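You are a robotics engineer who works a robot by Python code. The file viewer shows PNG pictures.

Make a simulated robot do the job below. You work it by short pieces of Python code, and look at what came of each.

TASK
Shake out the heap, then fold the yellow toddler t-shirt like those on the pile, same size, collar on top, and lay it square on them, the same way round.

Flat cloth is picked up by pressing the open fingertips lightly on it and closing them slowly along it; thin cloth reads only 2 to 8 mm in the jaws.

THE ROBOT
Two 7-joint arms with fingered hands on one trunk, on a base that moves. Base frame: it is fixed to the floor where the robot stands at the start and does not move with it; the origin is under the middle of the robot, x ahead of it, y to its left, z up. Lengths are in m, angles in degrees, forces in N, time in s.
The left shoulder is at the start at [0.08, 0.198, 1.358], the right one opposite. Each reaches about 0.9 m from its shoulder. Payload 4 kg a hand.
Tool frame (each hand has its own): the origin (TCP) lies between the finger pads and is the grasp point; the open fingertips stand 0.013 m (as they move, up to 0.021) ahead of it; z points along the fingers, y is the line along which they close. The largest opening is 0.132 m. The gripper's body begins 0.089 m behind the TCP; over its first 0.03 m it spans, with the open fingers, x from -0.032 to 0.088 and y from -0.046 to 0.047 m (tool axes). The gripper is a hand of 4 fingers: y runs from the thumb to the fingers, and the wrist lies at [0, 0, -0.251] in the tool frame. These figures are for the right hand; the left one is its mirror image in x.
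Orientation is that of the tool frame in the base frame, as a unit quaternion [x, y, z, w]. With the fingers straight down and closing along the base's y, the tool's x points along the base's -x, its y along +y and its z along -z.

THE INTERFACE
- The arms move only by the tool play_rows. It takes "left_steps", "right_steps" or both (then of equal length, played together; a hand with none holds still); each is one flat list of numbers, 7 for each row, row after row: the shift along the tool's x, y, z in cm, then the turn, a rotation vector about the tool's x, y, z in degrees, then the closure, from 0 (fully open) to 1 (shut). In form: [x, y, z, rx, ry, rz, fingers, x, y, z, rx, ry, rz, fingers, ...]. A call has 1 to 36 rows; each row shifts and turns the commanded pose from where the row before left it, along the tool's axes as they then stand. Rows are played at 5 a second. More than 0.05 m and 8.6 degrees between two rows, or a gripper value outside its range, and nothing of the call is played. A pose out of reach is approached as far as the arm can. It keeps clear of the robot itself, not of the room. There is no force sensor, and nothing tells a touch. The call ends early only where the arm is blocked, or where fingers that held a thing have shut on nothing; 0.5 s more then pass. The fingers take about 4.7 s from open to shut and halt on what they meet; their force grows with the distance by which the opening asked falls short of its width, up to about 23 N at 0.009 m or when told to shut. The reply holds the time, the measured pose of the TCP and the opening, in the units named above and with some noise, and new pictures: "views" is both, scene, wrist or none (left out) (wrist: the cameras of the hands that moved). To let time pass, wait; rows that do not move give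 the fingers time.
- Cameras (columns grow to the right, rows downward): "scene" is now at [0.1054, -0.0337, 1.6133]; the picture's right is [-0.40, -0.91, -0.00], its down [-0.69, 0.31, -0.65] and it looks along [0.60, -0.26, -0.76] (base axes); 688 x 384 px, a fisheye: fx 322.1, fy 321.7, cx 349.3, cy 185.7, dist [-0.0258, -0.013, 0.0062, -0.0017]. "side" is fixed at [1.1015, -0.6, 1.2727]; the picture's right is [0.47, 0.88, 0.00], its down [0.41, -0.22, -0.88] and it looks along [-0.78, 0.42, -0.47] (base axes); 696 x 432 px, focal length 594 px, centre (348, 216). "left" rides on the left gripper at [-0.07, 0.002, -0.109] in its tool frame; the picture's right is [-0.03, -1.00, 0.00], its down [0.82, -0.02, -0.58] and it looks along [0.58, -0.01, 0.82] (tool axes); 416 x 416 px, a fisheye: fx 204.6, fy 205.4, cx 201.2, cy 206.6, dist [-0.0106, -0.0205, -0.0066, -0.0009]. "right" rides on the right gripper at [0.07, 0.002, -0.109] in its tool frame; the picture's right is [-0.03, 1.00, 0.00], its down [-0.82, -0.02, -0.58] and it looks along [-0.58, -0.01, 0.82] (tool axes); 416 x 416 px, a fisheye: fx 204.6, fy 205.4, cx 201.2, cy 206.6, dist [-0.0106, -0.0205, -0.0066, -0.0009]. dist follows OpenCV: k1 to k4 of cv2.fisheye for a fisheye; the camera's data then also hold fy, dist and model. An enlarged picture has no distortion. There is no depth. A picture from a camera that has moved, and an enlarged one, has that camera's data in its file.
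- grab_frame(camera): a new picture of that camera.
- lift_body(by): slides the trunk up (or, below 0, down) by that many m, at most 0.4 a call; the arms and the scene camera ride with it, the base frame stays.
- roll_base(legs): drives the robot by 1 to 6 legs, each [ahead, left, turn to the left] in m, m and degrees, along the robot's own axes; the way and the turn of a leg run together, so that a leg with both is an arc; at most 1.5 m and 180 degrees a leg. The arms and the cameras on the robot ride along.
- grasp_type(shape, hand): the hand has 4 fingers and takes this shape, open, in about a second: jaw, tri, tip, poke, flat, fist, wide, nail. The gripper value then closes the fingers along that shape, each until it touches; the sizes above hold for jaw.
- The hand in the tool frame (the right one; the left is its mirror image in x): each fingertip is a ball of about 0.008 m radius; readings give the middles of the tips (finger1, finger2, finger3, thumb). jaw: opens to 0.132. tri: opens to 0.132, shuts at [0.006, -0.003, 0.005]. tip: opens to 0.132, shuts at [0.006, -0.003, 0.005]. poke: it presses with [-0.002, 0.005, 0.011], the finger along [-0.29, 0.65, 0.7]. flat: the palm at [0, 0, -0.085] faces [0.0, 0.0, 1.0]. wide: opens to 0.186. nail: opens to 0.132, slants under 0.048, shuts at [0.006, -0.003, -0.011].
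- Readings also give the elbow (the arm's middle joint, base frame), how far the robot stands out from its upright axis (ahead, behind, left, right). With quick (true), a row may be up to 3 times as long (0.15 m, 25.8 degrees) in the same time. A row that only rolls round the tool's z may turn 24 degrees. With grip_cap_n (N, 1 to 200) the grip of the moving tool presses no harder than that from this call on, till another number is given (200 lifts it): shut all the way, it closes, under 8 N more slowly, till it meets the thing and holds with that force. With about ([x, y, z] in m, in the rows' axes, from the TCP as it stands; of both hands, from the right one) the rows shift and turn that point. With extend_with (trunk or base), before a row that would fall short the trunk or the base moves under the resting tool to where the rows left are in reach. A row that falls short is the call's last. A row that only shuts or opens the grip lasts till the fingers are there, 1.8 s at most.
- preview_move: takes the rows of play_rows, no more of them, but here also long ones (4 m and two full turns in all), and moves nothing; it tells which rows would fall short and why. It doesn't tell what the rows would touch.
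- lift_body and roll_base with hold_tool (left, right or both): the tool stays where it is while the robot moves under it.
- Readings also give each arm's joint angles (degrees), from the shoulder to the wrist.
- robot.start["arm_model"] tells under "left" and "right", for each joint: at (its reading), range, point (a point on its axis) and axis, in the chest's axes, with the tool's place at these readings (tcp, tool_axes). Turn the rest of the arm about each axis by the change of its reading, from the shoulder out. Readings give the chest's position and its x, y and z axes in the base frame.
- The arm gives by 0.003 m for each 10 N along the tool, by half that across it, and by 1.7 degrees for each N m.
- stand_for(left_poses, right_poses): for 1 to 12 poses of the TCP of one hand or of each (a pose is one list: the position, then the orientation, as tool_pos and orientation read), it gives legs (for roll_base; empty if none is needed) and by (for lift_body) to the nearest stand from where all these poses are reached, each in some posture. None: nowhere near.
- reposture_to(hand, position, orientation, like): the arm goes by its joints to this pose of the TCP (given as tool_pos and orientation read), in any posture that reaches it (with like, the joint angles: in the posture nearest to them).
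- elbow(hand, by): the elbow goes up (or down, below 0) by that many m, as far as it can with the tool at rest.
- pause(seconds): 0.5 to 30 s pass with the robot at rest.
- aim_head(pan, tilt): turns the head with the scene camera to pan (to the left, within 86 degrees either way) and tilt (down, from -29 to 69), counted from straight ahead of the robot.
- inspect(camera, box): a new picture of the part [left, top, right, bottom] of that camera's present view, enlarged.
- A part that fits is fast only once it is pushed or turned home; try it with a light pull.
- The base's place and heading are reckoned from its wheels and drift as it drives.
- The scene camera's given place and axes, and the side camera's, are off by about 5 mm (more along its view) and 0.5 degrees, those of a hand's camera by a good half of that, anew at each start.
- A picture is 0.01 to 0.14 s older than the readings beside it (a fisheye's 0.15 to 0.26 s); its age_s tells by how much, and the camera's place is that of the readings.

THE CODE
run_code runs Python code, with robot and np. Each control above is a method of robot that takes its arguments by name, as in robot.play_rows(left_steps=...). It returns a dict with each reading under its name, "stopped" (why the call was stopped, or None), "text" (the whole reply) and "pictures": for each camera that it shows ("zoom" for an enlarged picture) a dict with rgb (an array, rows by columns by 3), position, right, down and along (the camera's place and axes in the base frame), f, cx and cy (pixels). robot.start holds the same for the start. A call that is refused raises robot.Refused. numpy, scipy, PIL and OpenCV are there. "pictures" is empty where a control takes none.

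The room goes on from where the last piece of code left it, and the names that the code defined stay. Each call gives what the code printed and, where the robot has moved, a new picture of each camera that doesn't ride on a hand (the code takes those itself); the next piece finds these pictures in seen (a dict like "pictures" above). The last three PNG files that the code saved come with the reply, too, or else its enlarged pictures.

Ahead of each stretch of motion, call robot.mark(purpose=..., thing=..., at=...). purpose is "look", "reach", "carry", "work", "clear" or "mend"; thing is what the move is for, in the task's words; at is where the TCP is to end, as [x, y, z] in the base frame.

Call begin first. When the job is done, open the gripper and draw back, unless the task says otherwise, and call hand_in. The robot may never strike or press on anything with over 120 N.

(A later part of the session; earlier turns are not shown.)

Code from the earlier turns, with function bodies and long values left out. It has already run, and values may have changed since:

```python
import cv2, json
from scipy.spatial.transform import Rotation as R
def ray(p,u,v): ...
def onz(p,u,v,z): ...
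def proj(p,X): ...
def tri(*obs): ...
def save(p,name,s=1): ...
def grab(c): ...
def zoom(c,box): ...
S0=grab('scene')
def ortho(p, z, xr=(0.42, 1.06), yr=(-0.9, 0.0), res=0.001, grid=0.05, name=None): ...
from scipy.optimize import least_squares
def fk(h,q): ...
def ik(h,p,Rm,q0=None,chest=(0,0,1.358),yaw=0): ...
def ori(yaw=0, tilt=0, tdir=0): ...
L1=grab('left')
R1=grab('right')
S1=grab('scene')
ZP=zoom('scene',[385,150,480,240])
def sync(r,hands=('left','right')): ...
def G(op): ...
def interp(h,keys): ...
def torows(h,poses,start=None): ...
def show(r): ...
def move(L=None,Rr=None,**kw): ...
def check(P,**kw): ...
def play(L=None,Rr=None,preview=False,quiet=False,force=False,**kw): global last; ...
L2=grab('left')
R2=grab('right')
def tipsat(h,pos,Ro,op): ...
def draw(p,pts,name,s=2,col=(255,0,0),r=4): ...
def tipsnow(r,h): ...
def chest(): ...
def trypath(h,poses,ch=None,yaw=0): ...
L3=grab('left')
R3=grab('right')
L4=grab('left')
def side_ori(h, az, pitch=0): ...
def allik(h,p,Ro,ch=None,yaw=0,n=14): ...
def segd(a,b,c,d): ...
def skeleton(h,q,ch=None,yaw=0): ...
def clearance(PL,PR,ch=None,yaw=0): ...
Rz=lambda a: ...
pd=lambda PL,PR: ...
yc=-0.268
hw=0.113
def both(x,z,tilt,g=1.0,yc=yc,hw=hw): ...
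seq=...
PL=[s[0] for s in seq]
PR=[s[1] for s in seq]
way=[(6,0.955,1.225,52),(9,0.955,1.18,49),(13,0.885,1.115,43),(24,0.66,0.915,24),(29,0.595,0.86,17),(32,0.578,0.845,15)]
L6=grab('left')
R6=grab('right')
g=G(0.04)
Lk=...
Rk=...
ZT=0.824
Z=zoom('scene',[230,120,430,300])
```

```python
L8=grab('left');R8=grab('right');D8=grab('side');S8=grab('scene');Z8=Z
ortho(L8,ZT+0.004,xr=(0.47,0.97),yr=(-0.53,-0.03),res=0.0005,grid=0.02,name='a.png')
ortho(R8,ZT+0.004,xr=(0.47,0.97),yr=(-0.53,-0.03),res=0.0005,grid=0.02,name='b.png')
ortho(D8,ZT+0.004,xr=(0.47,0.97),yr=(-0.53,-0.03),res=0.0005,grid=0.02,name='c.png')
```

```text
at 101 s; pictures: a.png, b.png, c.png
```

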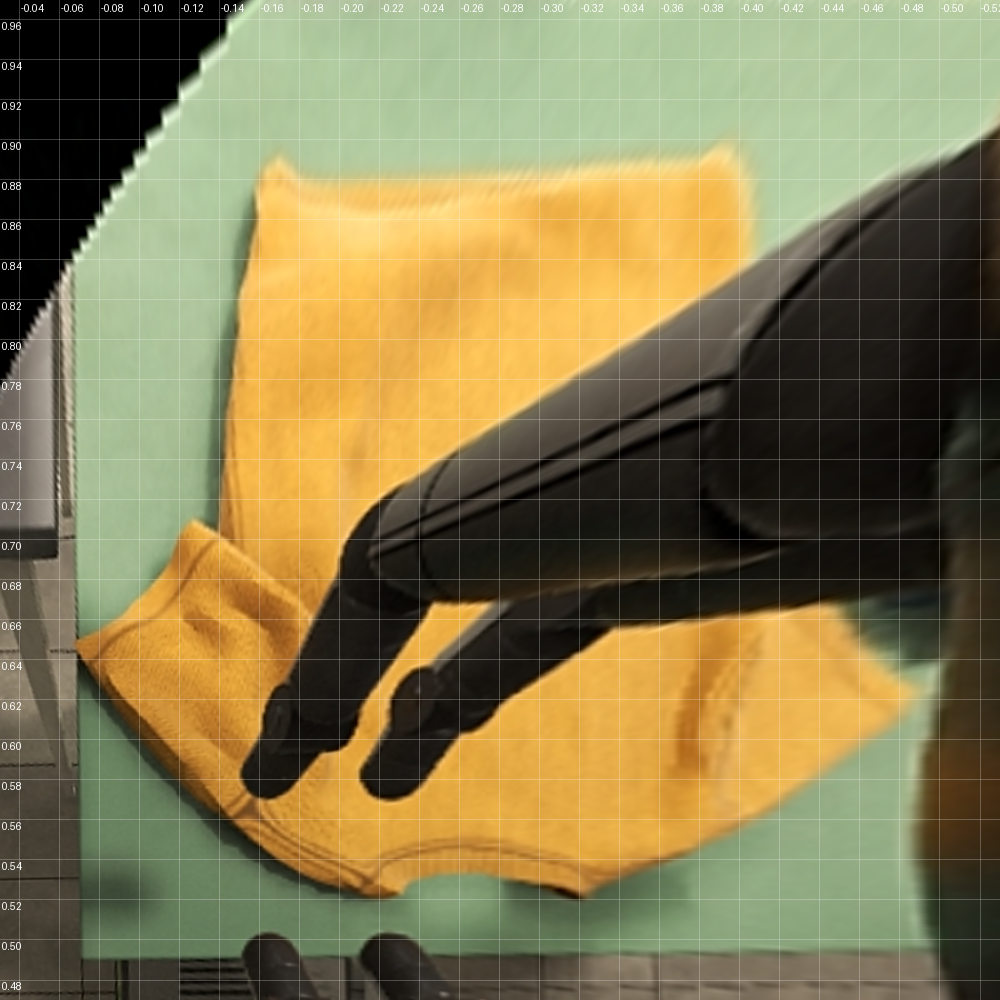

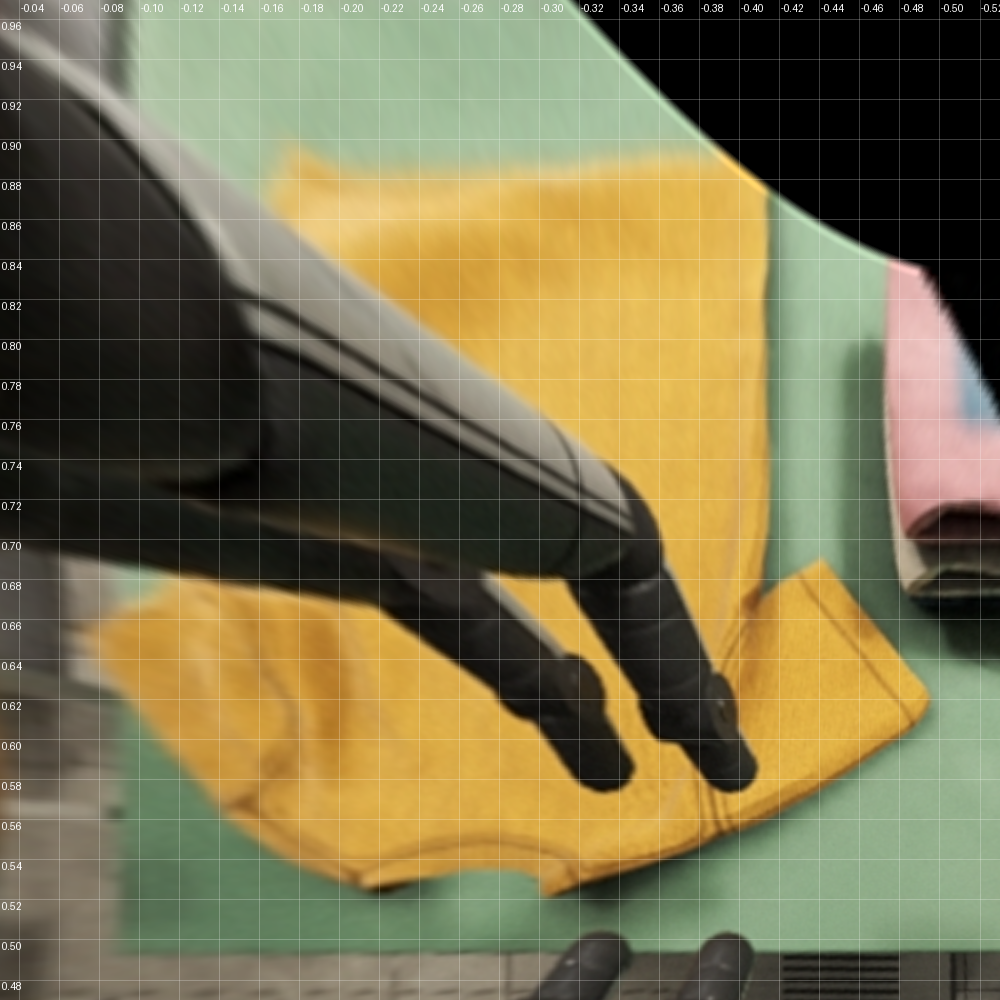

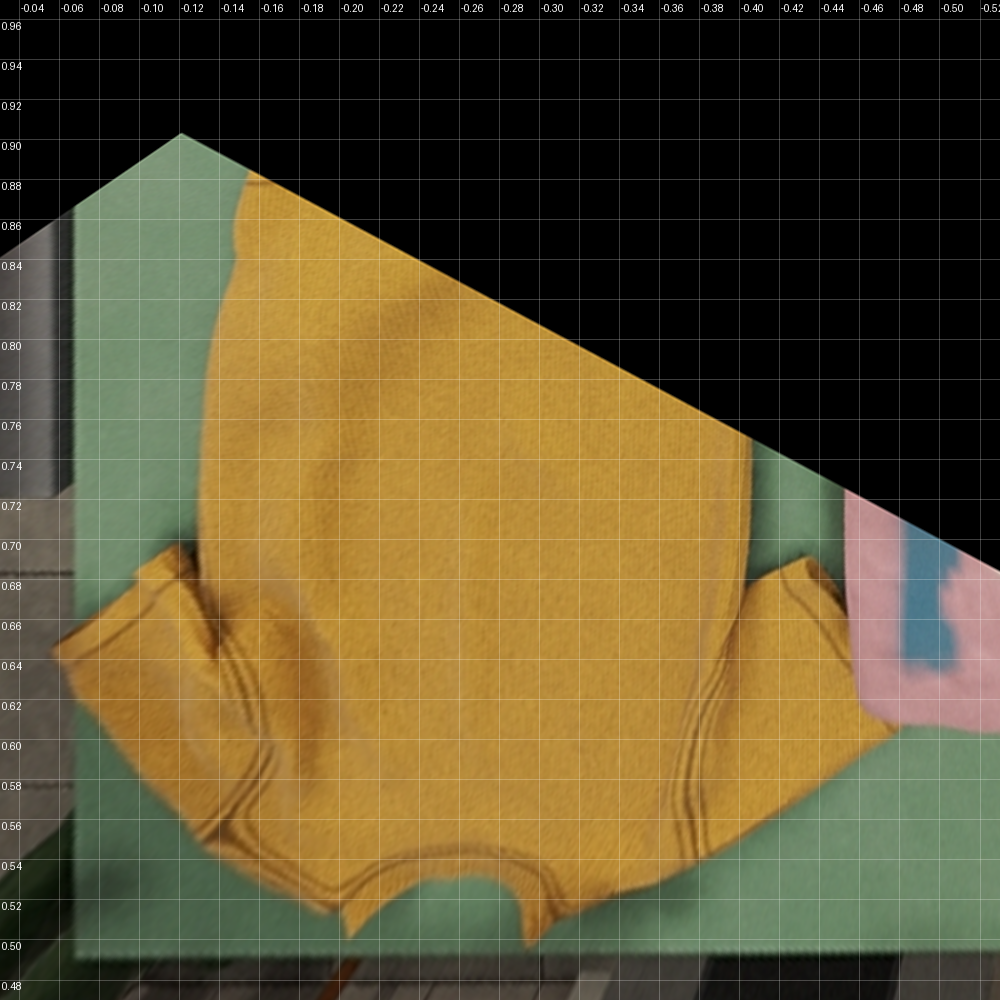

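```python
from scipy.ndimage import map_coordinates
views=[('left',L1),('right',R1),('left',L2),('right',R2),('left',L8),('right',R8),('side',D8),('scene',Z8),('scene',S8),('scene',S1),('left',L6),('right',R6),('right',R3),('left',L3),('left',L4)]
def green(p):
    a=p['rgb'].astype(float)+4
    return cv2.GaussianBlur(((a[...,1]-np.maximum(a[...,0],a[...,2]))/a[...,1]).astype(np.float32),(0,0),0.6)
def edgepts(T,e,s,campos):
    x0,x1,y0,y1,h,t,yaw=T
    if e<2: P=np.c_[np.full_like(s,(x0,x1)[e]),y0+(y1-y0)*s];n=np.array([(-1,1)[e],0.])
    else: P=np.c_[x0+(x1-x0)*s,np.full_like(s,(y0,y1)[e-2])];n=np.array([0.,(-1,1)[e-2]])
    c=np.array([0.75,-0.45]);Rm=np.array([[np.cos(yaw),-np.sin(yaw)],[np.sin(yaw),np.cos(yaw)]])
    P=(P-c)@Rm.T+c;n=Rm@n
    out=(campos[:2]-P[0])@n>0
    return np.c_[P,np.full(len(s),h-t if out else h)],np.r_[n,0]
T0=np.array([0.492,1.005,-0.828,-0.07,0.819,0.015,0.003])
obs=[]
for vi,(cn,p) in enumerate(views):
    g=green(p);H,W=g.shape;lum=p['rgb'].sum(2).astype(float)
    for e in range(4):
        s=np.linspace(0.03,0.97,60);P,n=edgepts(T0,e,s,p['position'])
        uv=proj(p,P);uv2=proj(p,edgepts(T0,e,s+0.002,p['position'])[0]);uvn=proj(p,P+n*0.003)
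        for a,b,c,X in zip(uv,uv2,uvn,P):
            if (X-p['position'])@p['along']/np.linalg.norm(X-p['position'])<0.55: continue
            tt=(b-a)/np.linalg.norm(b-a);nn=np.array([-tt[1],tt[0]]);nn*=np.sign(nn@(c-a))
            m=max(7,int(0.025*p['f']/np.linalg.norm(X-p['position'])));k=np.arange(-m,m+.01,0.25);Q=a+k[:,None]*nn
            if Q.min()<2 or Q[:,0].max()>W-3 or Q[:,1].max()>H-3: continue
            v=map_coordinates(g,[Q[:,1],Q[:,0]],order=1);l=map_coordinates(lum,[Q[:,1],Q[:,0]],order=1)
            if v[:8].min()<0.11 or l.min()<90: continue
            i=np.argmax(v<0.07)
            if i==0 or v[i:].max()>0.09: continue
            obs.append((vi,e,Q[i]))
import collections
print(collections.Counter((views[o[0]][0]+str(o[0]),o[1]) for o in obs))
def corr(p,c):
    B=np.c_[p['right'],p['down'],p['along']];q=dict(p);B2=B@R.from_rotvec(c[3:]).as_matrix()
    q['position']=p['position']+B@c[:3];q['right'],q['down'],q['along']=B2.T;return q
names=['scene','side','left','right'];sig={'scene':[.005,.005,.008]+[np.radians(.5)]*3,'side':[.005,.005,.008]+[np.radians(.5)]*3,'left':[.002,.002,.003]+[np.radians(.3)]*3,'right':[.002,.002,.003]+[np.radians(.3)]*3}
dirs=[]
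for vi,e,q in obs:
    p=views[vi][1];d=ray(p,*q)[1];dirs.append(np.array([d@p['right'],d@p['down'],d@p['along']]))
dirs=np.array(dirs);ov=np.array([o[0] for o in obs]);oe=np.array([o[1] for o in obs])
def res(x):
    T=x[:7];out=[]
    for vi,(cn,p) in enumerate(views):
        q=corr(p,x[7+6*names.index(cn):13+6*names.index(cn)]);B=np.c_[q['right'],q['down'],q['along']]
        for e in range(4):
            m=(ov==vi)&(oe==e)
            if not m.any(): continue
            P,n=edgepts(T,e,np.array([0.,1.]),p['position']);N=np.cross(P[0]-q['position'],P[1]-q['position']);N/=np.linalg.norm(N)
            out.append((dirs[m]@B.T@N)/0.003/np.sqrt(max(1,m.sum()/4)))
    return np.concatenate(out+[x[7:]/np.concatenate([sig[n] for n in names])])
s=least_squares(res,np.r_[T0,np.zeros(24)],loss='soft_l1',x_scale=0.003)
cov=np.linalg.inv(s.jac.T@s.jac)
print(s.x[:7],np.sqrt(np.diag(cov))[:7],s.cost)
CC={n:s.x[7+6*i:13+6*i] for i,n in enumerate(names)}
for n in names: print(n,CC[n][:3]*1000,np.degrees(CC[n][3:]))
```

```text
Counter({('scene8', 1): 60, ('scene8', 2): 59, ('right1', 2): 57, ('scene9', 3): 49, ('scene7', 1): 44, ('right1', 1): 40, ('scene9', 1): 39, ('right12', 3): 37, ('scene9', 0): 36, ('right5', 0): 34, ('scene8', 3): 34, ('scene8', 0): 33, ('left0', 0): 32, ('scene9', 2): 32, ('right12', 1): 31, ('left14', 1): 31, ('left2', 1): 28, ('left4', 0): 27, ('right3', 3): 26, ('left0', 3): 25, ('left10', 3): 25, ('side6', 3): 22, ('right3', 1): 21, ('left4', 3): 21, ('left2', 3): 20, ('left14', 0): 20, ('left14', 2): 20, ('left0', 2): 19, ('left4', 1): 19, ('side6', 0): 18, ('scene7', 0): 18, ('left10', 1): 17, ('left2', 0): 14, ('left13', 3): 14, ('right1', 0): 13, ('right5', 1): 13, ('right3', 0): 12, ('left13', 1): 9, ('right5', 3): 8, ('right11', 0): 4, ('right1',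 3): 3, ('scene7', 3): 2})
[ 0.4893  1.006  -0.8212 -0.0649  0.818   0.0267  0.0089] [0.0006 0.0013 0.001  0.0011 0.0012 0.0161 0.0015] 121.85110565025477
scene [-0.3324  0.4994  8.2207] [-0.4248 -0.2074  0.3443]
side [-0.9232  3.5617  0.2571] [-0.3259 -0.0802  0.1515]
left [-1.1973  0.8891 -4.927 ] [ 0.086  -0.023   0.2902]
right [ 3.0368 -0.5735  1.1695] [-0.1792  0.1364 -0.2417]
at 101 s; pictures: none, as the robot has not moved
```

```python
ZT=0.818
def fix(p,c): return corr(p,CC[c])
def grab(c): return fix(robot.grab_frame(camera=c)['pictures'][c],c)
def zoom(c,box): return fix(robot.inspect(camera=c,box=[int(b) for b in box])['pictures']['zoom'],c)
Z8c=fix(Z8,'scene');ZPc=fix(ZP,'scene');L1c=fix(L1,'left');R1c=fix(R1,'right');D8c=fix(D8,'side');L8c=fix(L8,'left');R8c=fix(R8,'right')
print('sun',tri((ZPc,292,302),(L1c,664/2-.5,199/2-.5),(fix(R2,'right'),222/2-.5,70/2-.5)))
print('collar tip near',tri((ZPc,611,411),(R1c,497/2,335/2)))
ortho(Z8c,ZT+0.006,xr=(0.47,0.97),yr=(-0.53,-0.03),res=0.0005,grid=0.02,name='a.png')
ortho(ZPc,0.868,xr=(0.62,0.88),yr=(-0.72,-0.44),res=0.0004,grid=0.02,name='b.png')
Zh=zoom('left',[300,140,400,290]);save(Zh,'c.png',2)
```

```text
sun (array([ 0.749 , -0.5593,  0.8646]), [0.0008402547605566979, 0.00032958529306702884, 0.0010075807324047693])
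collar tip near (array([ 0.7016, -0.6723,  0.8675]), [0.00037348375146418854, 0.00037348375146431637])
at 101 s; pictures: a.png, b.png, c.png
```

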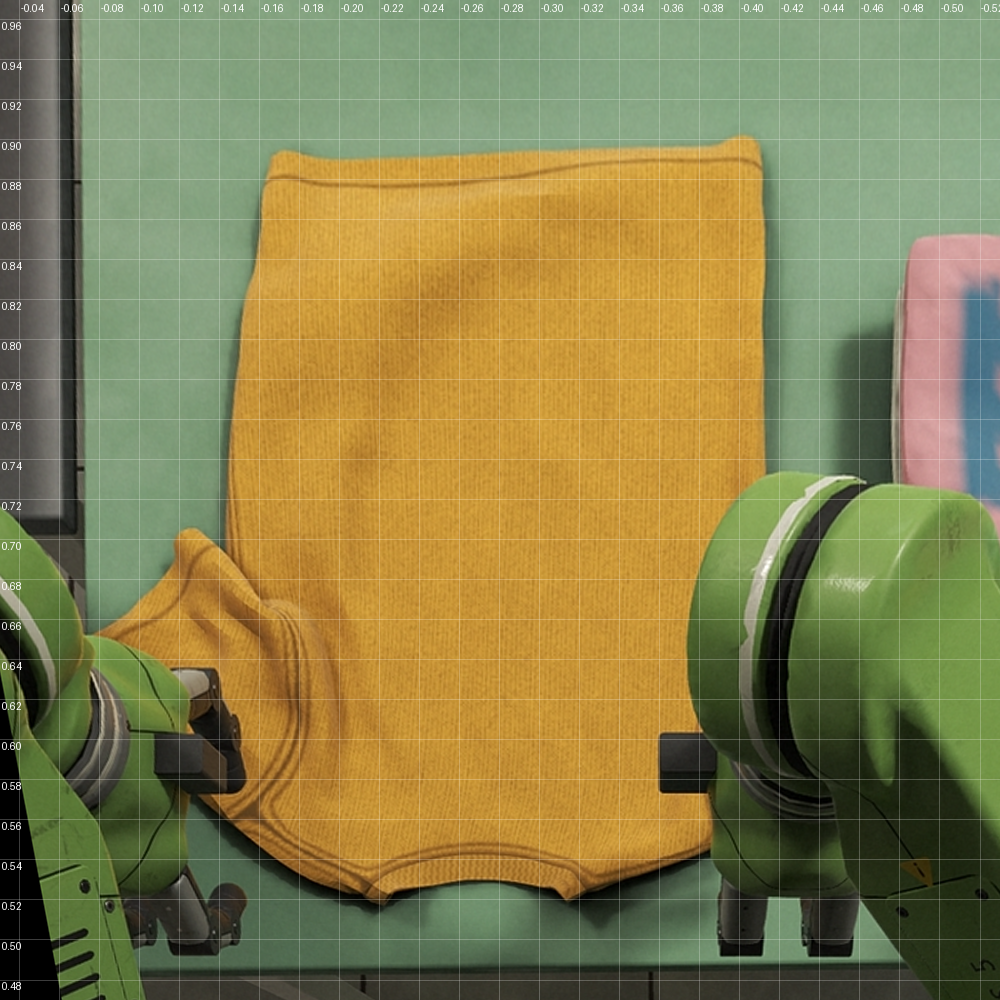

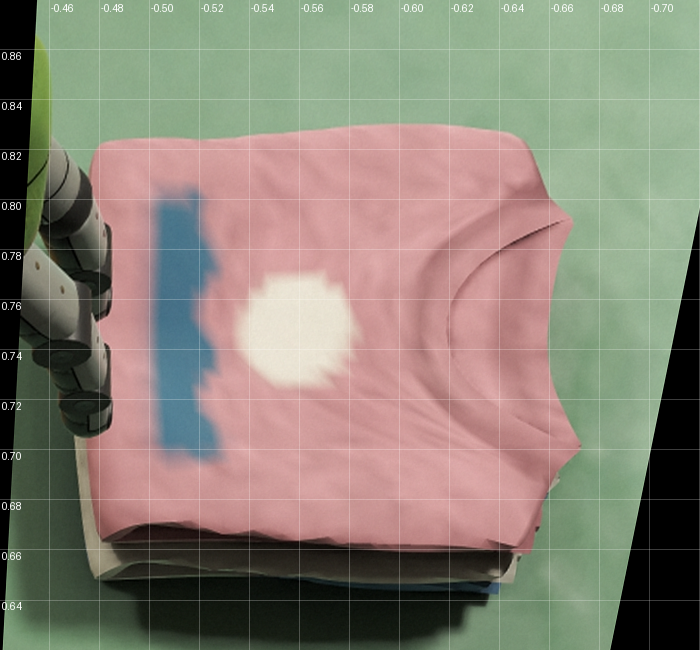

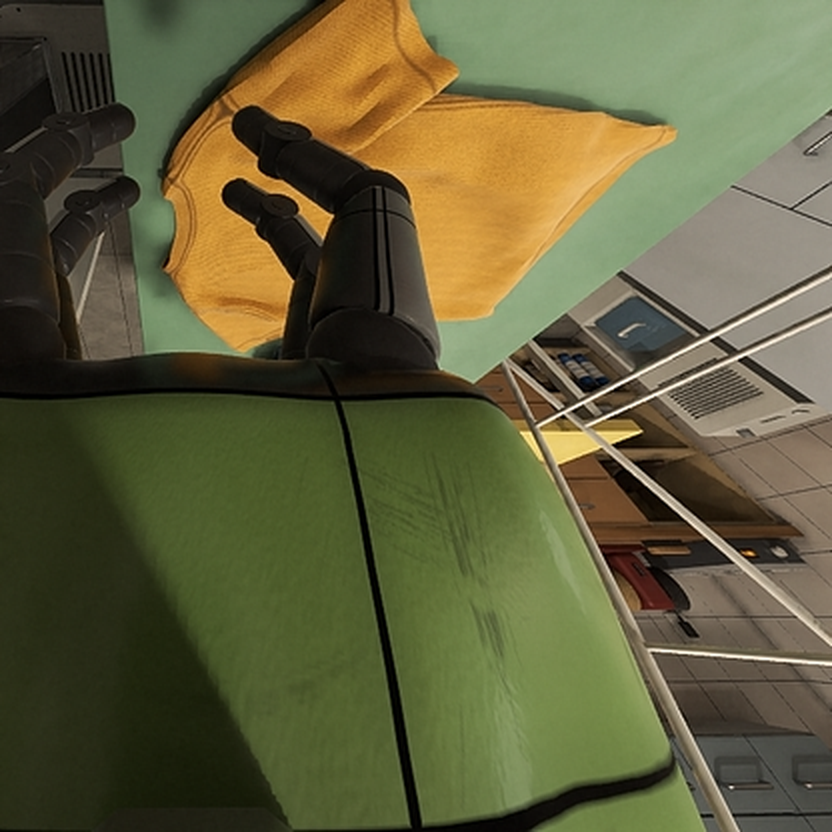

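```python
ZK=zoom('scene',[100,90,260,230]);save(ZK,'a.png',1.3)
save(S0['rgb'][110:260,150:290].copy(),'b.png',6)
save(zoom('side',[560,0,696,400]),'c.png',1.5)
```

```text
at 101 s; pictures: a.png, b.png, c.png
```

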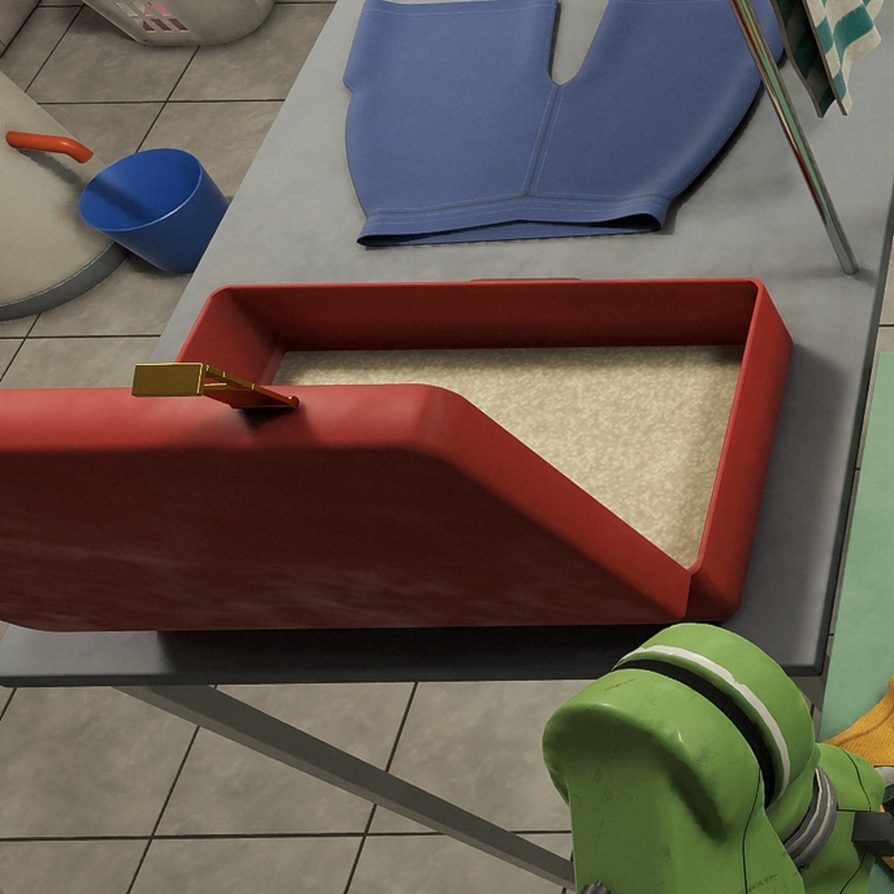

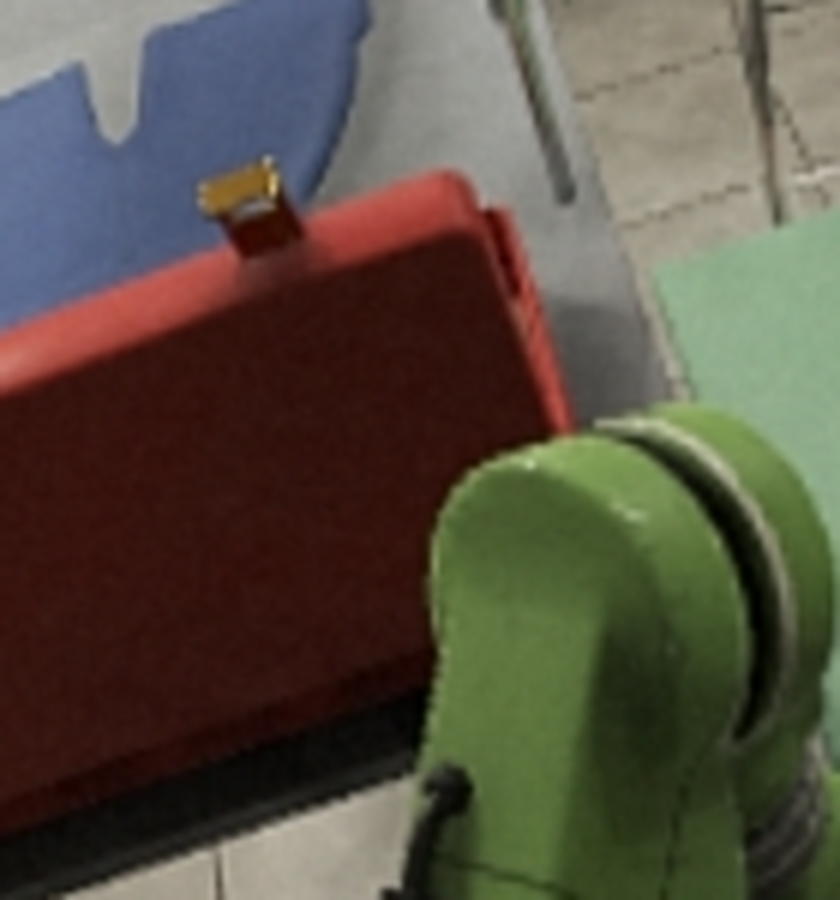

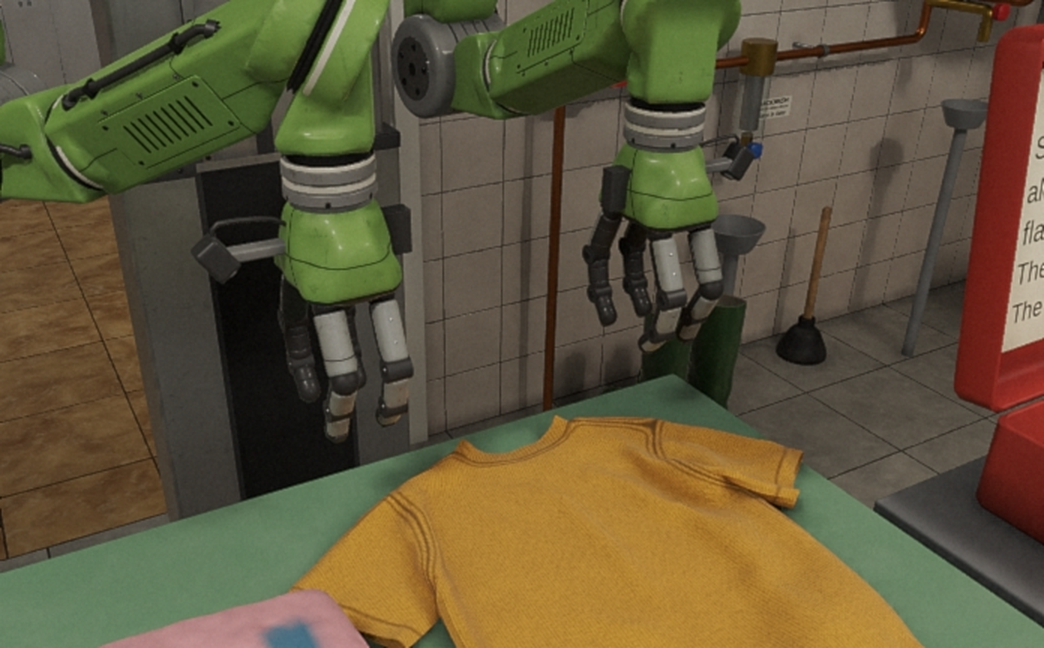

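```python
print('lid top front',tri((ZK,440/1.3,385/1.3),(fix(S0,'scene'),150+455/6,110+172/6)),'back',tri((ZK,435/1.3,447/1.3),(fix(S0,'scene'),150+475/6,110+232/6)))
print('lid hinge',tri((ZK,690/1.3,572/1.3),(D8c,665,250)))
def cfg(pl,ol,pr,orr,base=(0.2844,-0.3624),yaw=0,z=1.357):
    ch=(base[0],base[1],z)
    ql,el=ik('left',pl,ol.as_matrix(),[0,-30,50,90,130,130,-110],chest=ch,yaw=yaw);qr,er=ik('right',pr,orr.as_matrix(),[-20,0,50,50,140,120,60],chest=ch,yaw=yaw)
    cl=min(segd(a[0],a[1],b[0],b[1])-a[2]-b[2] for a in skeleton('left',ql,ch,yaw) for b in skeleton('right',qr,ch,yaw))
    print('err',round(el,2),round(er,2),ql.round(0),qr.round(0),'clear',round(cl,3))
for kw in ({},dict(yaw=10),dict(z=1.30,base=(0.32,-0.3624)),dict(yaw=8,z=1.32)):
    print(kw)
    cfg([0.622,-0.458,0.833],ori(0),[0.8,-0.68,0.95],ori(0),**kw)
    cfg([0.622,-0.35,0.90],ori(0),[0.865,-0.412,0.833],ori(0),**kw)
    cfg([0.622,-0.265,0.845],ori(0),[0.865,-0.34,0.84],ori(0),**kw)
    cfg([0.645,-0.095,0.833],ori(0),[0.86,-0.162,0.833],ori(0),**kw)
    cfg([0.635,-0.285,0.85],ori(0),[0.86,-0.225,0.84],ori(0),**kw)
    cfg([0.635,-0.285,0.85],ori(0,25,-25),[0.86,-0.225,0.84],ori(0),**kw)
```

```text
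lid top front (array([0.7148, 0.0103, 1.1499]), [0.0006882610091213823, 0.0006882610091213362]) back (array([0.6853, 0.0083, 1.1419]), [0.0005645297894973177, 0.0005645297894974261])
lid hinge (array([0.7506, 0.0074, 0.8987]), [0.002921495598040775, 0.002921495598040532])
{}
err 0.0 0.0 [-49.  -9.  38.  73. 135. 126. -86.] [ 15.  -6.  71.  41. 130. 134.  25.] clear 0.064
err 0.0 0.0 [ -36.  -31.   57.   84.  124.  143. -111.] [-16.  22.  30.  36. 146. 107.  72.] clear 0.012
err 0.0 0.0 [ -21.  -36.   47.   91.  134.  129. -115.] [-24.  31.  23.  31. 147. 104.  81.] clear 0.049
err 0.0 3.64 [  14.  -35.   50.   85.  136.  125. -147.] [-39.  66. -12.  19. 157.  81. 105.] clear 0.053
err 0.0 0.68 [ -24.  -32.   48.   88.  132.  131. -114.] [-34.  66. -12.  19. 155.  85.  99.] clear -0.011
err 0.0 0.68 [-23. -45.  34. 110. 155.  88. -92.] [-34.  66. -12.  19. 155.  85.  99.] clear 0.083
{'yaw': 10}
err 0.0 0.0 [-56.  -2.  35.  67. 137. 124. -87.] [ 29. -14.  77.  44. 129. 135.  21.] clear 0.05
err 0.0 0.0 [ -44.  -23.   55.   77.  124.  142. -112.] [ -6.  10.  39.  43. 143. 112.  69.] clear 0.01
err 0.0 0.0 [ -31.  -28.   47.   84.  133.  130. -116.] [-13.  18.  34.  39. 144. 111.  77.] clear 0.046
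err 0.0 1.0 [   0.  -28.   49.   79.  136.  125. -144.] [-29.  65. -12.  19. 156.  84. 105.] clear 0.049
err 0.0 0.0 [ -33.  -24.   47.   81.  132.  131. -114.] [-24.  38.  17.  29. 149. 101.  93.] clear -0.033
err 0.0 0.0 [-32. -39.  36. 103. 155.  90. -94.] [-24.  38.  17.  29. 149. 101.  93.] clear 0.064
{'z': 1.3, 'base': (0.32, -0.3624)}
err 0.0 0.0 [-53. -17.  49.  78. 125. 142. -92.] [ 17. -18.  92.  36. 124. 143.  17.] clear 0.052
err 0.0 0.0 [ -40.  -45.   77.   83.  116.  153. -114.] [-18.   8.  48.  44. 137. 124.  64.] clear 0.017
err 0.0 0.0 [ -24.  -47.   59.   98.  125.  141. -120.] [-25.  16.  42.  40. 138. 122.  73.] clear 0.052
err 0.0 0.0 [  16.  -48.   63.   91.  130.  135. -156.] [-41.  66.  -6.  20. 152.  95. 102.] clear 0.049
err 0.0 0.0 [ -27.  -44.   61.   93.  124.  143. -119.] [-36.  36.  25.  31. 143. 113.  89.] clear -0.036
err 0.0 0.0 [-29. -52.  36. 122. 149.  98. -92.] [-36.  36.  25.  31. 143. 113.  89.] clear 0.059
{'yaw': 8, 'z': 1.32}
err 0.0 0.0 [-55.  -5.  41.  69. 131. 133. -93.] [ 26. -14.  85.  37. 126. 140.  18.] clear 0.049
err 0.0 0.0 [ -42.  -29.   67.   74.  119.  149. -117.] [ -8.  10.  44.  43. 140. 119.  65.] clear 0.011
err 0.0 0.0 [ -29.  -33.   55.   85.  128.  138. -121.] [-15.  18.  38.  39. 140. 118.  74.] clear 0.045
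err 0.0 0.39 [   3.  -33.   57.   80.  131.  133. -150.] [-31.  69. -12.  19. 154.  89. 103.] clear 0.049
err 0.0 0.0 [ -31.  -29.   55.   82.  127.  139. -120.] [-26.  38.  21.  30. 145. 108.  90.] clear -0.04
err 0.0 0.0 [-31. -41.  39. 109. 151.  98. -97.] [-26.  38.  21.  30. 145. 108.  90.] clear 0.056
at 101 s; pictures: none, as the robot has not moved
```

```python
print('lump',onz(ZK,545/1.3,745/1.3,1.17),onz(ZK,545/1.3,745/1.3,1.21),onz(ZK,690/1.3,625/1.3,1.15))
robot.mark(purpose='reach',thing='right sleeve of the yellow t-shirt',at=[0.619,-0.469,0.832])
Lk=[(7,[0.59,-0.31,0.915],ori(42),G(0.04)),(14,[0.617,-0.462,0.875],ori(0),G(0.04))]
Rk=[(6,[0.64,-0.585,0.945],ori(48),G(0.036)),(13,[0.78,-0.67,0.95],ori(0),G(0.036))]
clearance(interp('left',Lk),interp('right',Rk))
r=move(Lk,Rk)
ZL=zoom('left',[110,90,300,280])
draw(ZL,tipsat('left',[0.619,-0.469,0.829],ori(0),0.04),'a.png')
ortho(ZL,ZT+0.006,xr=(0.53,0.73),yr=(-0.55,-0.35),res=0.00025,grid=0.01,name='b.png')
```

```text
lump [ 0.5301 -0.0995  1.17  ] [ 0.516  -0.1245  1.21  ] [ 0.5899 -0.1339  1.15  ]
ik err 0.0 0.0 q [-50.  -7.  37.  79. 126. 140. -94.] [ 15.   2.  41.  75. 107. 163.   2.] clear [0.16 0.17 0.18 0.18 0.18 0.17 0.16 0.15 0.13 0.12 0.1  0.08 0.06 0.04]
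t 105.1 stopped None
left [ 0.6173 -0.463   0.8747] err [ 0.3 -1.  -0.3] ang 0.4 open 0.039 tip low z [0.8617 0.8608 0.8614 0.8616] q [-49.6, -11.2, 44.1, 73.8, 129.2, 135.9, -91.4] elbow [0.42, -0.231, 1.074]
right [ 0.78   -0.6709  0.9487] err [ 0.  -0.9 -1.3] ang 0.2 open 0.0367 tip low z [0.9348 0.9354 0.9354 0.9355] q [15.1, 1.1, 41.0, 75.5, 107.3, 162.4, 2.3] elbow [0.501, -0.596, 1.092]
chest [0.2855, -0.3628, 1.36]
at 105 s; pictures: scene, side, a.png, b.png
```

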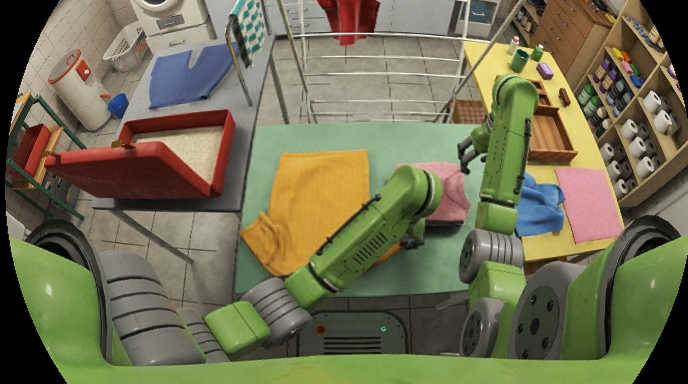

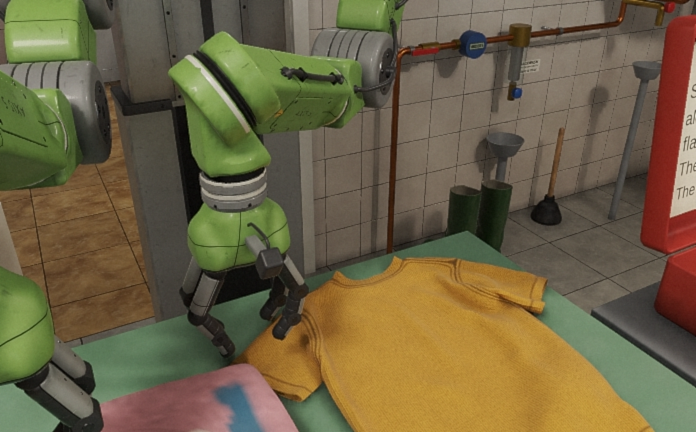

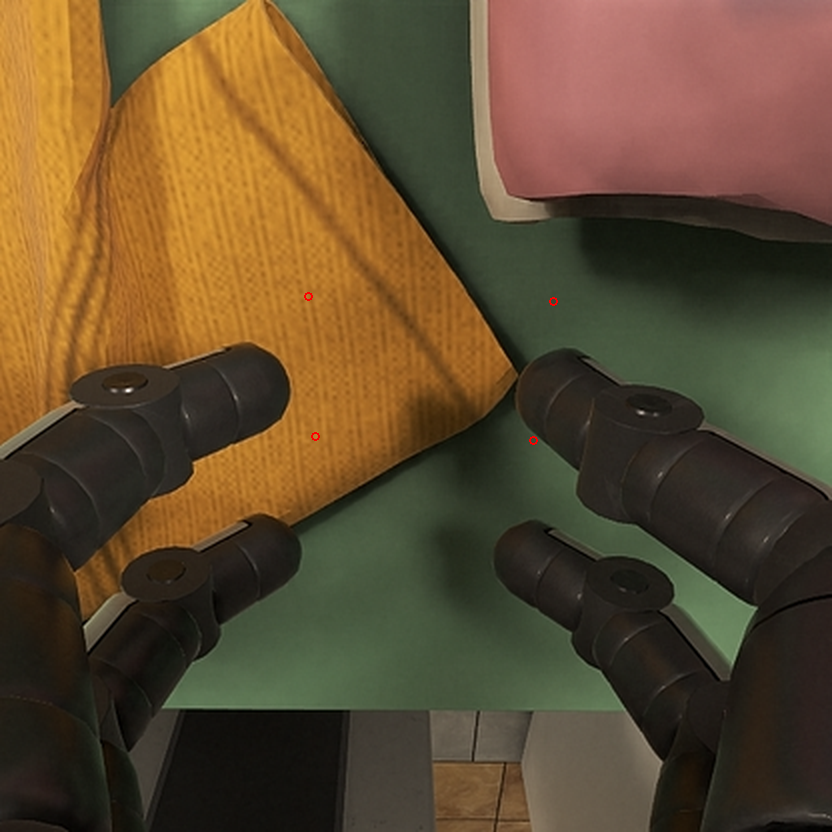

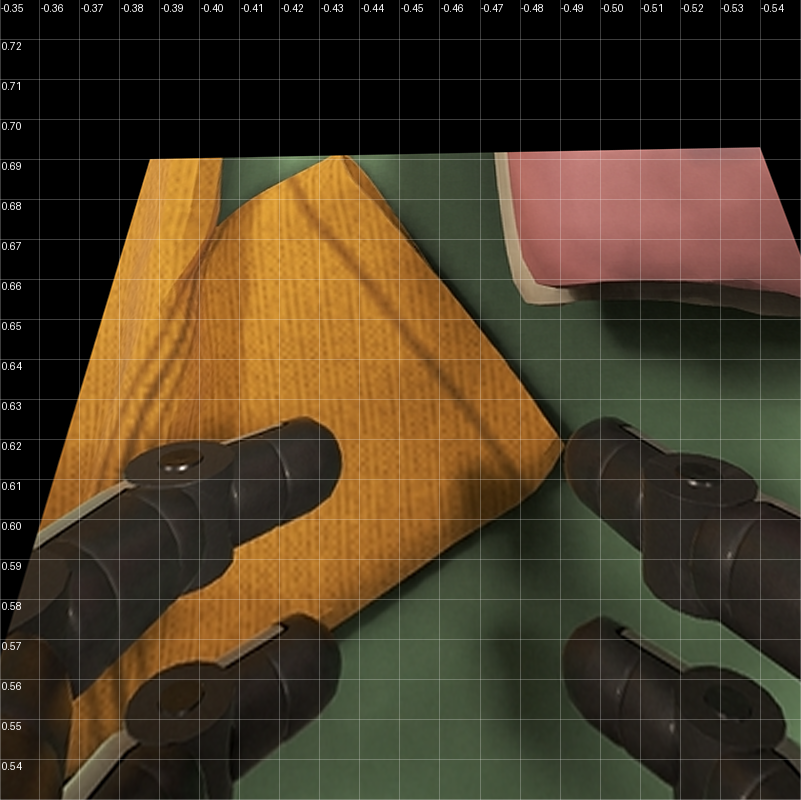

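```python
r=move([(3,[0.620,-0.467,0.839]),(5,[0.620,-0.467,0.831])],None)
print(r['left_fingertips'])
ZL=zoom('left',[110,90,300,280]);save(ZL,'a.png',2)
```

```text
t 106.2 stopped None
left [ 0.621  -0.4682  0.8353] err [ 1.  -1.2  4.3] ang 0.3 open 0.0396 tip low z [0.8224 0.8221 0.8219 0.8222] q [-49.8, -7.2, 36.4, 71.7, 135.5, 126.1, -84.8] elbow [0.423, -0.234, 1.065]
right [ 0.7795 -0.6704  0.9493] err [-0.5 -0.4 -0.7] ang 0.2 open 0.0367 tip low z [0.9354 0.936  0.936  0.9361] q [15.1, 1.3, 40.8, 75.5, 107.4, 162.3, 2.4] elbow [0.501, -0.596, 1.092]
chest [0.2845, -0.362, 1.3602]
[[-0.0181, 0.0278, 0.0049], [0.0182, 0.0281, 0.0053], [0.0184, -0.0277, 0.0054], [-0.0189, -0.0278, 0.005]]
at 106 s; pictures: scene, side, a.png
```

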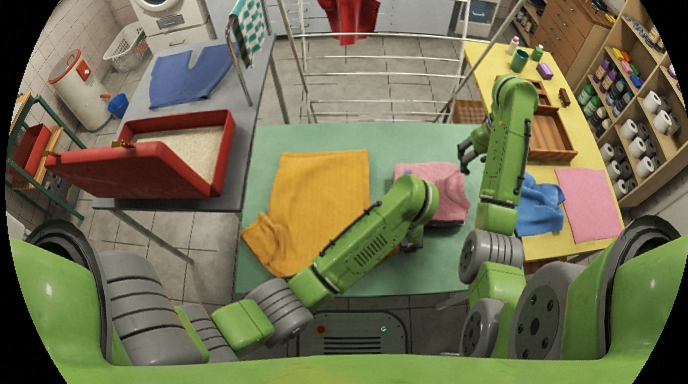

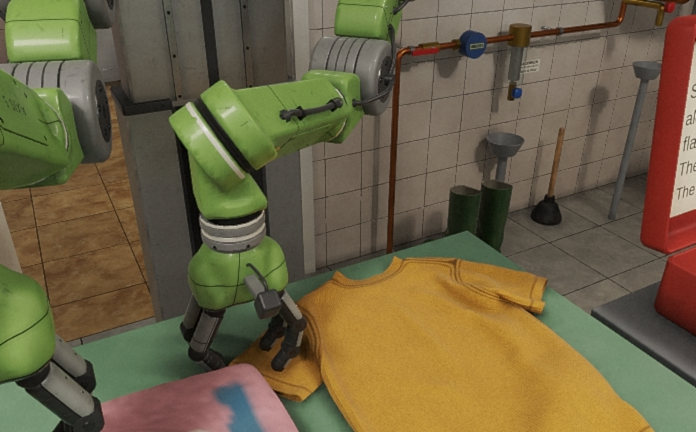

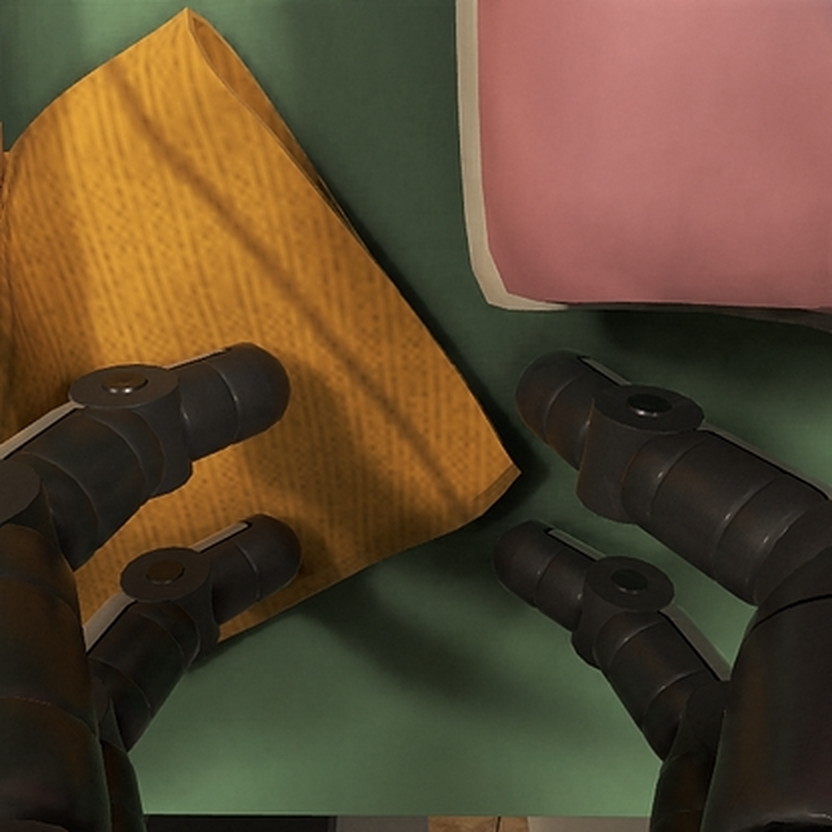

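```python
robot.mark(purpose='work',thing='pinch the right sleeve of the yellow t-shirt',at=[0.62,-0.459,0.832])
r=move([(2,[0.620,-0.465,0.8325],None,G(0.031)),(9,[0.620,-0.459,0.8315],None,1.0),(10,None,None,1.0)],None)
print(r['left_fingertips'])
ZL=zoom('left',[110,90,300,280]);save(ZL,'a.png',2)
save(zoom('side',[170,280,370,420]),'b.png',1.3)
```

```text
t 108.4 stopped None
left [ 0.6209 -0.4598  0.8322] err [ 0.9 -0.8  0.7] ang 0.3 open 0.0105 tip low z [0.8227 0.8232 0.8228 0.8219] q [-49.0, -8.8, 36.6, 73.0, 135.9, 125.7, -85.4] elbow [0.419, -0.228, 1.063]
right [ 0.7801 -0.6709  0.9489] err [ 0.1 -0.9 -1.1] ang 0.2 open 0.0367 tip low z [0.935  0.9356 0.9356 0.9357] q [15.1, 1.2, 41.0, 75.5, 107.3, 162.4, 2.3] elbow [0.501, -0.596, 1.092]
chest [0.2854, -0.3627, 1.36]
[[-0.0181, 0.0061, 0.0014], [0.0175, 0.0053, 0.0011], [0.0176, -0.0046, 0.0015], [-0.0188, -0.0088, 0.0022]]
at 108 s; pictures: scene, side, a.png, b.png
```

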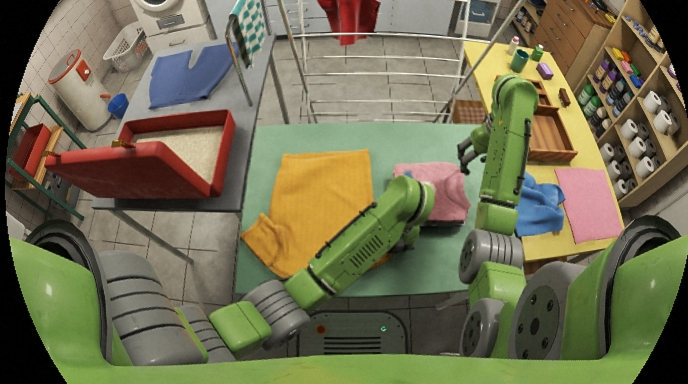

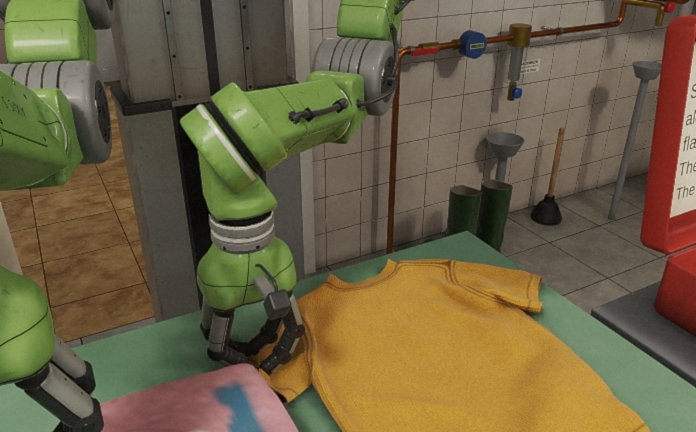

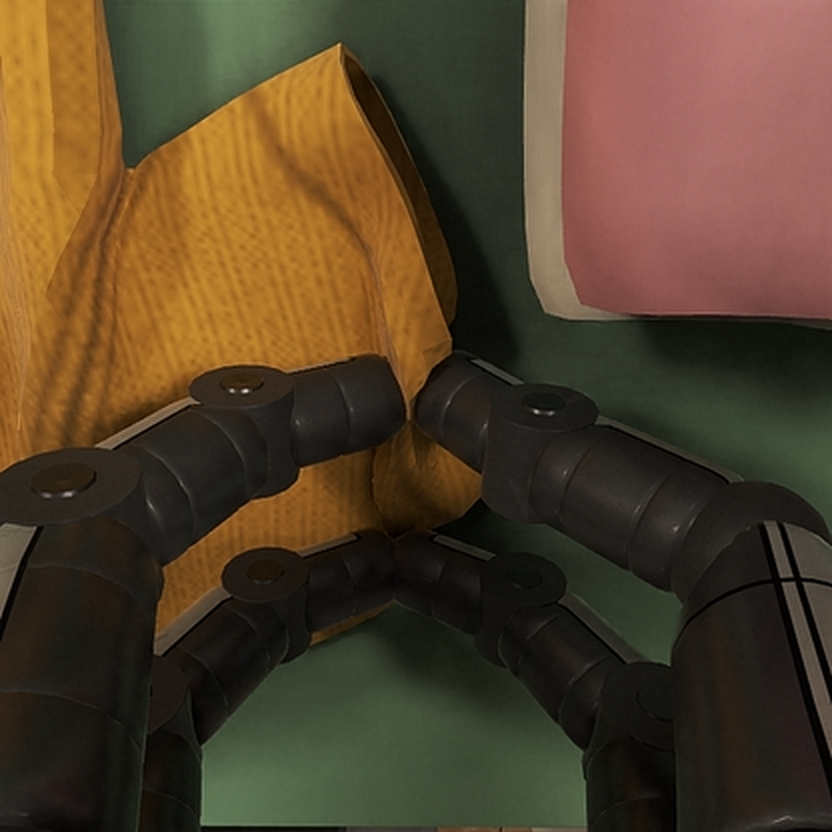

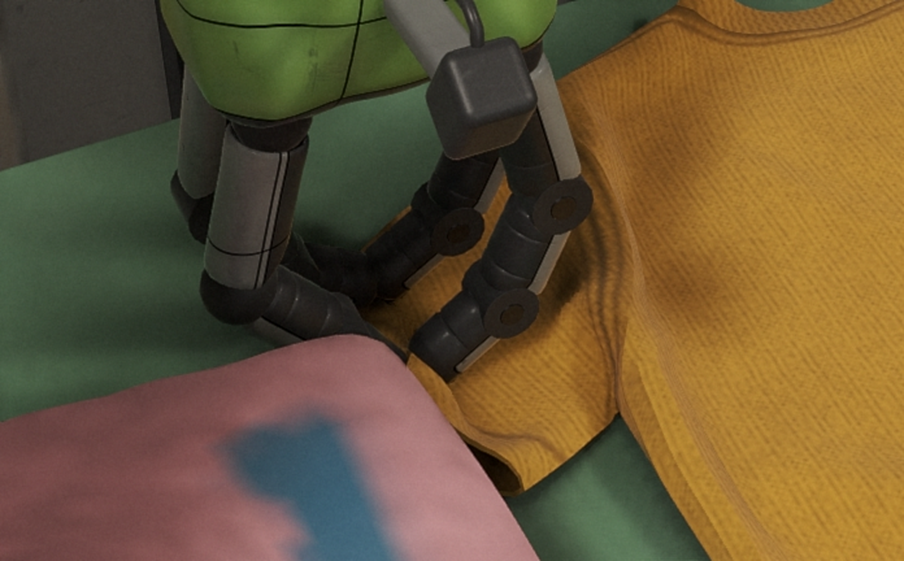

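```python
Z=zoom('scene',[230,120,430,300])
ortho(Z,ZT+0.006,xr=(0.47,0.97),yr=(-0.53,-0.03),res=0.0005,grid=0.02,name='a.png')
ortho(grab('side'),ZT+0.008,xr=(0.47,0.97),yr=(-0.53,-0.03),res=0.0005,grid=0.02,name='b.png')
```

```text
at 108 s; pictures: a.png, b.png
```

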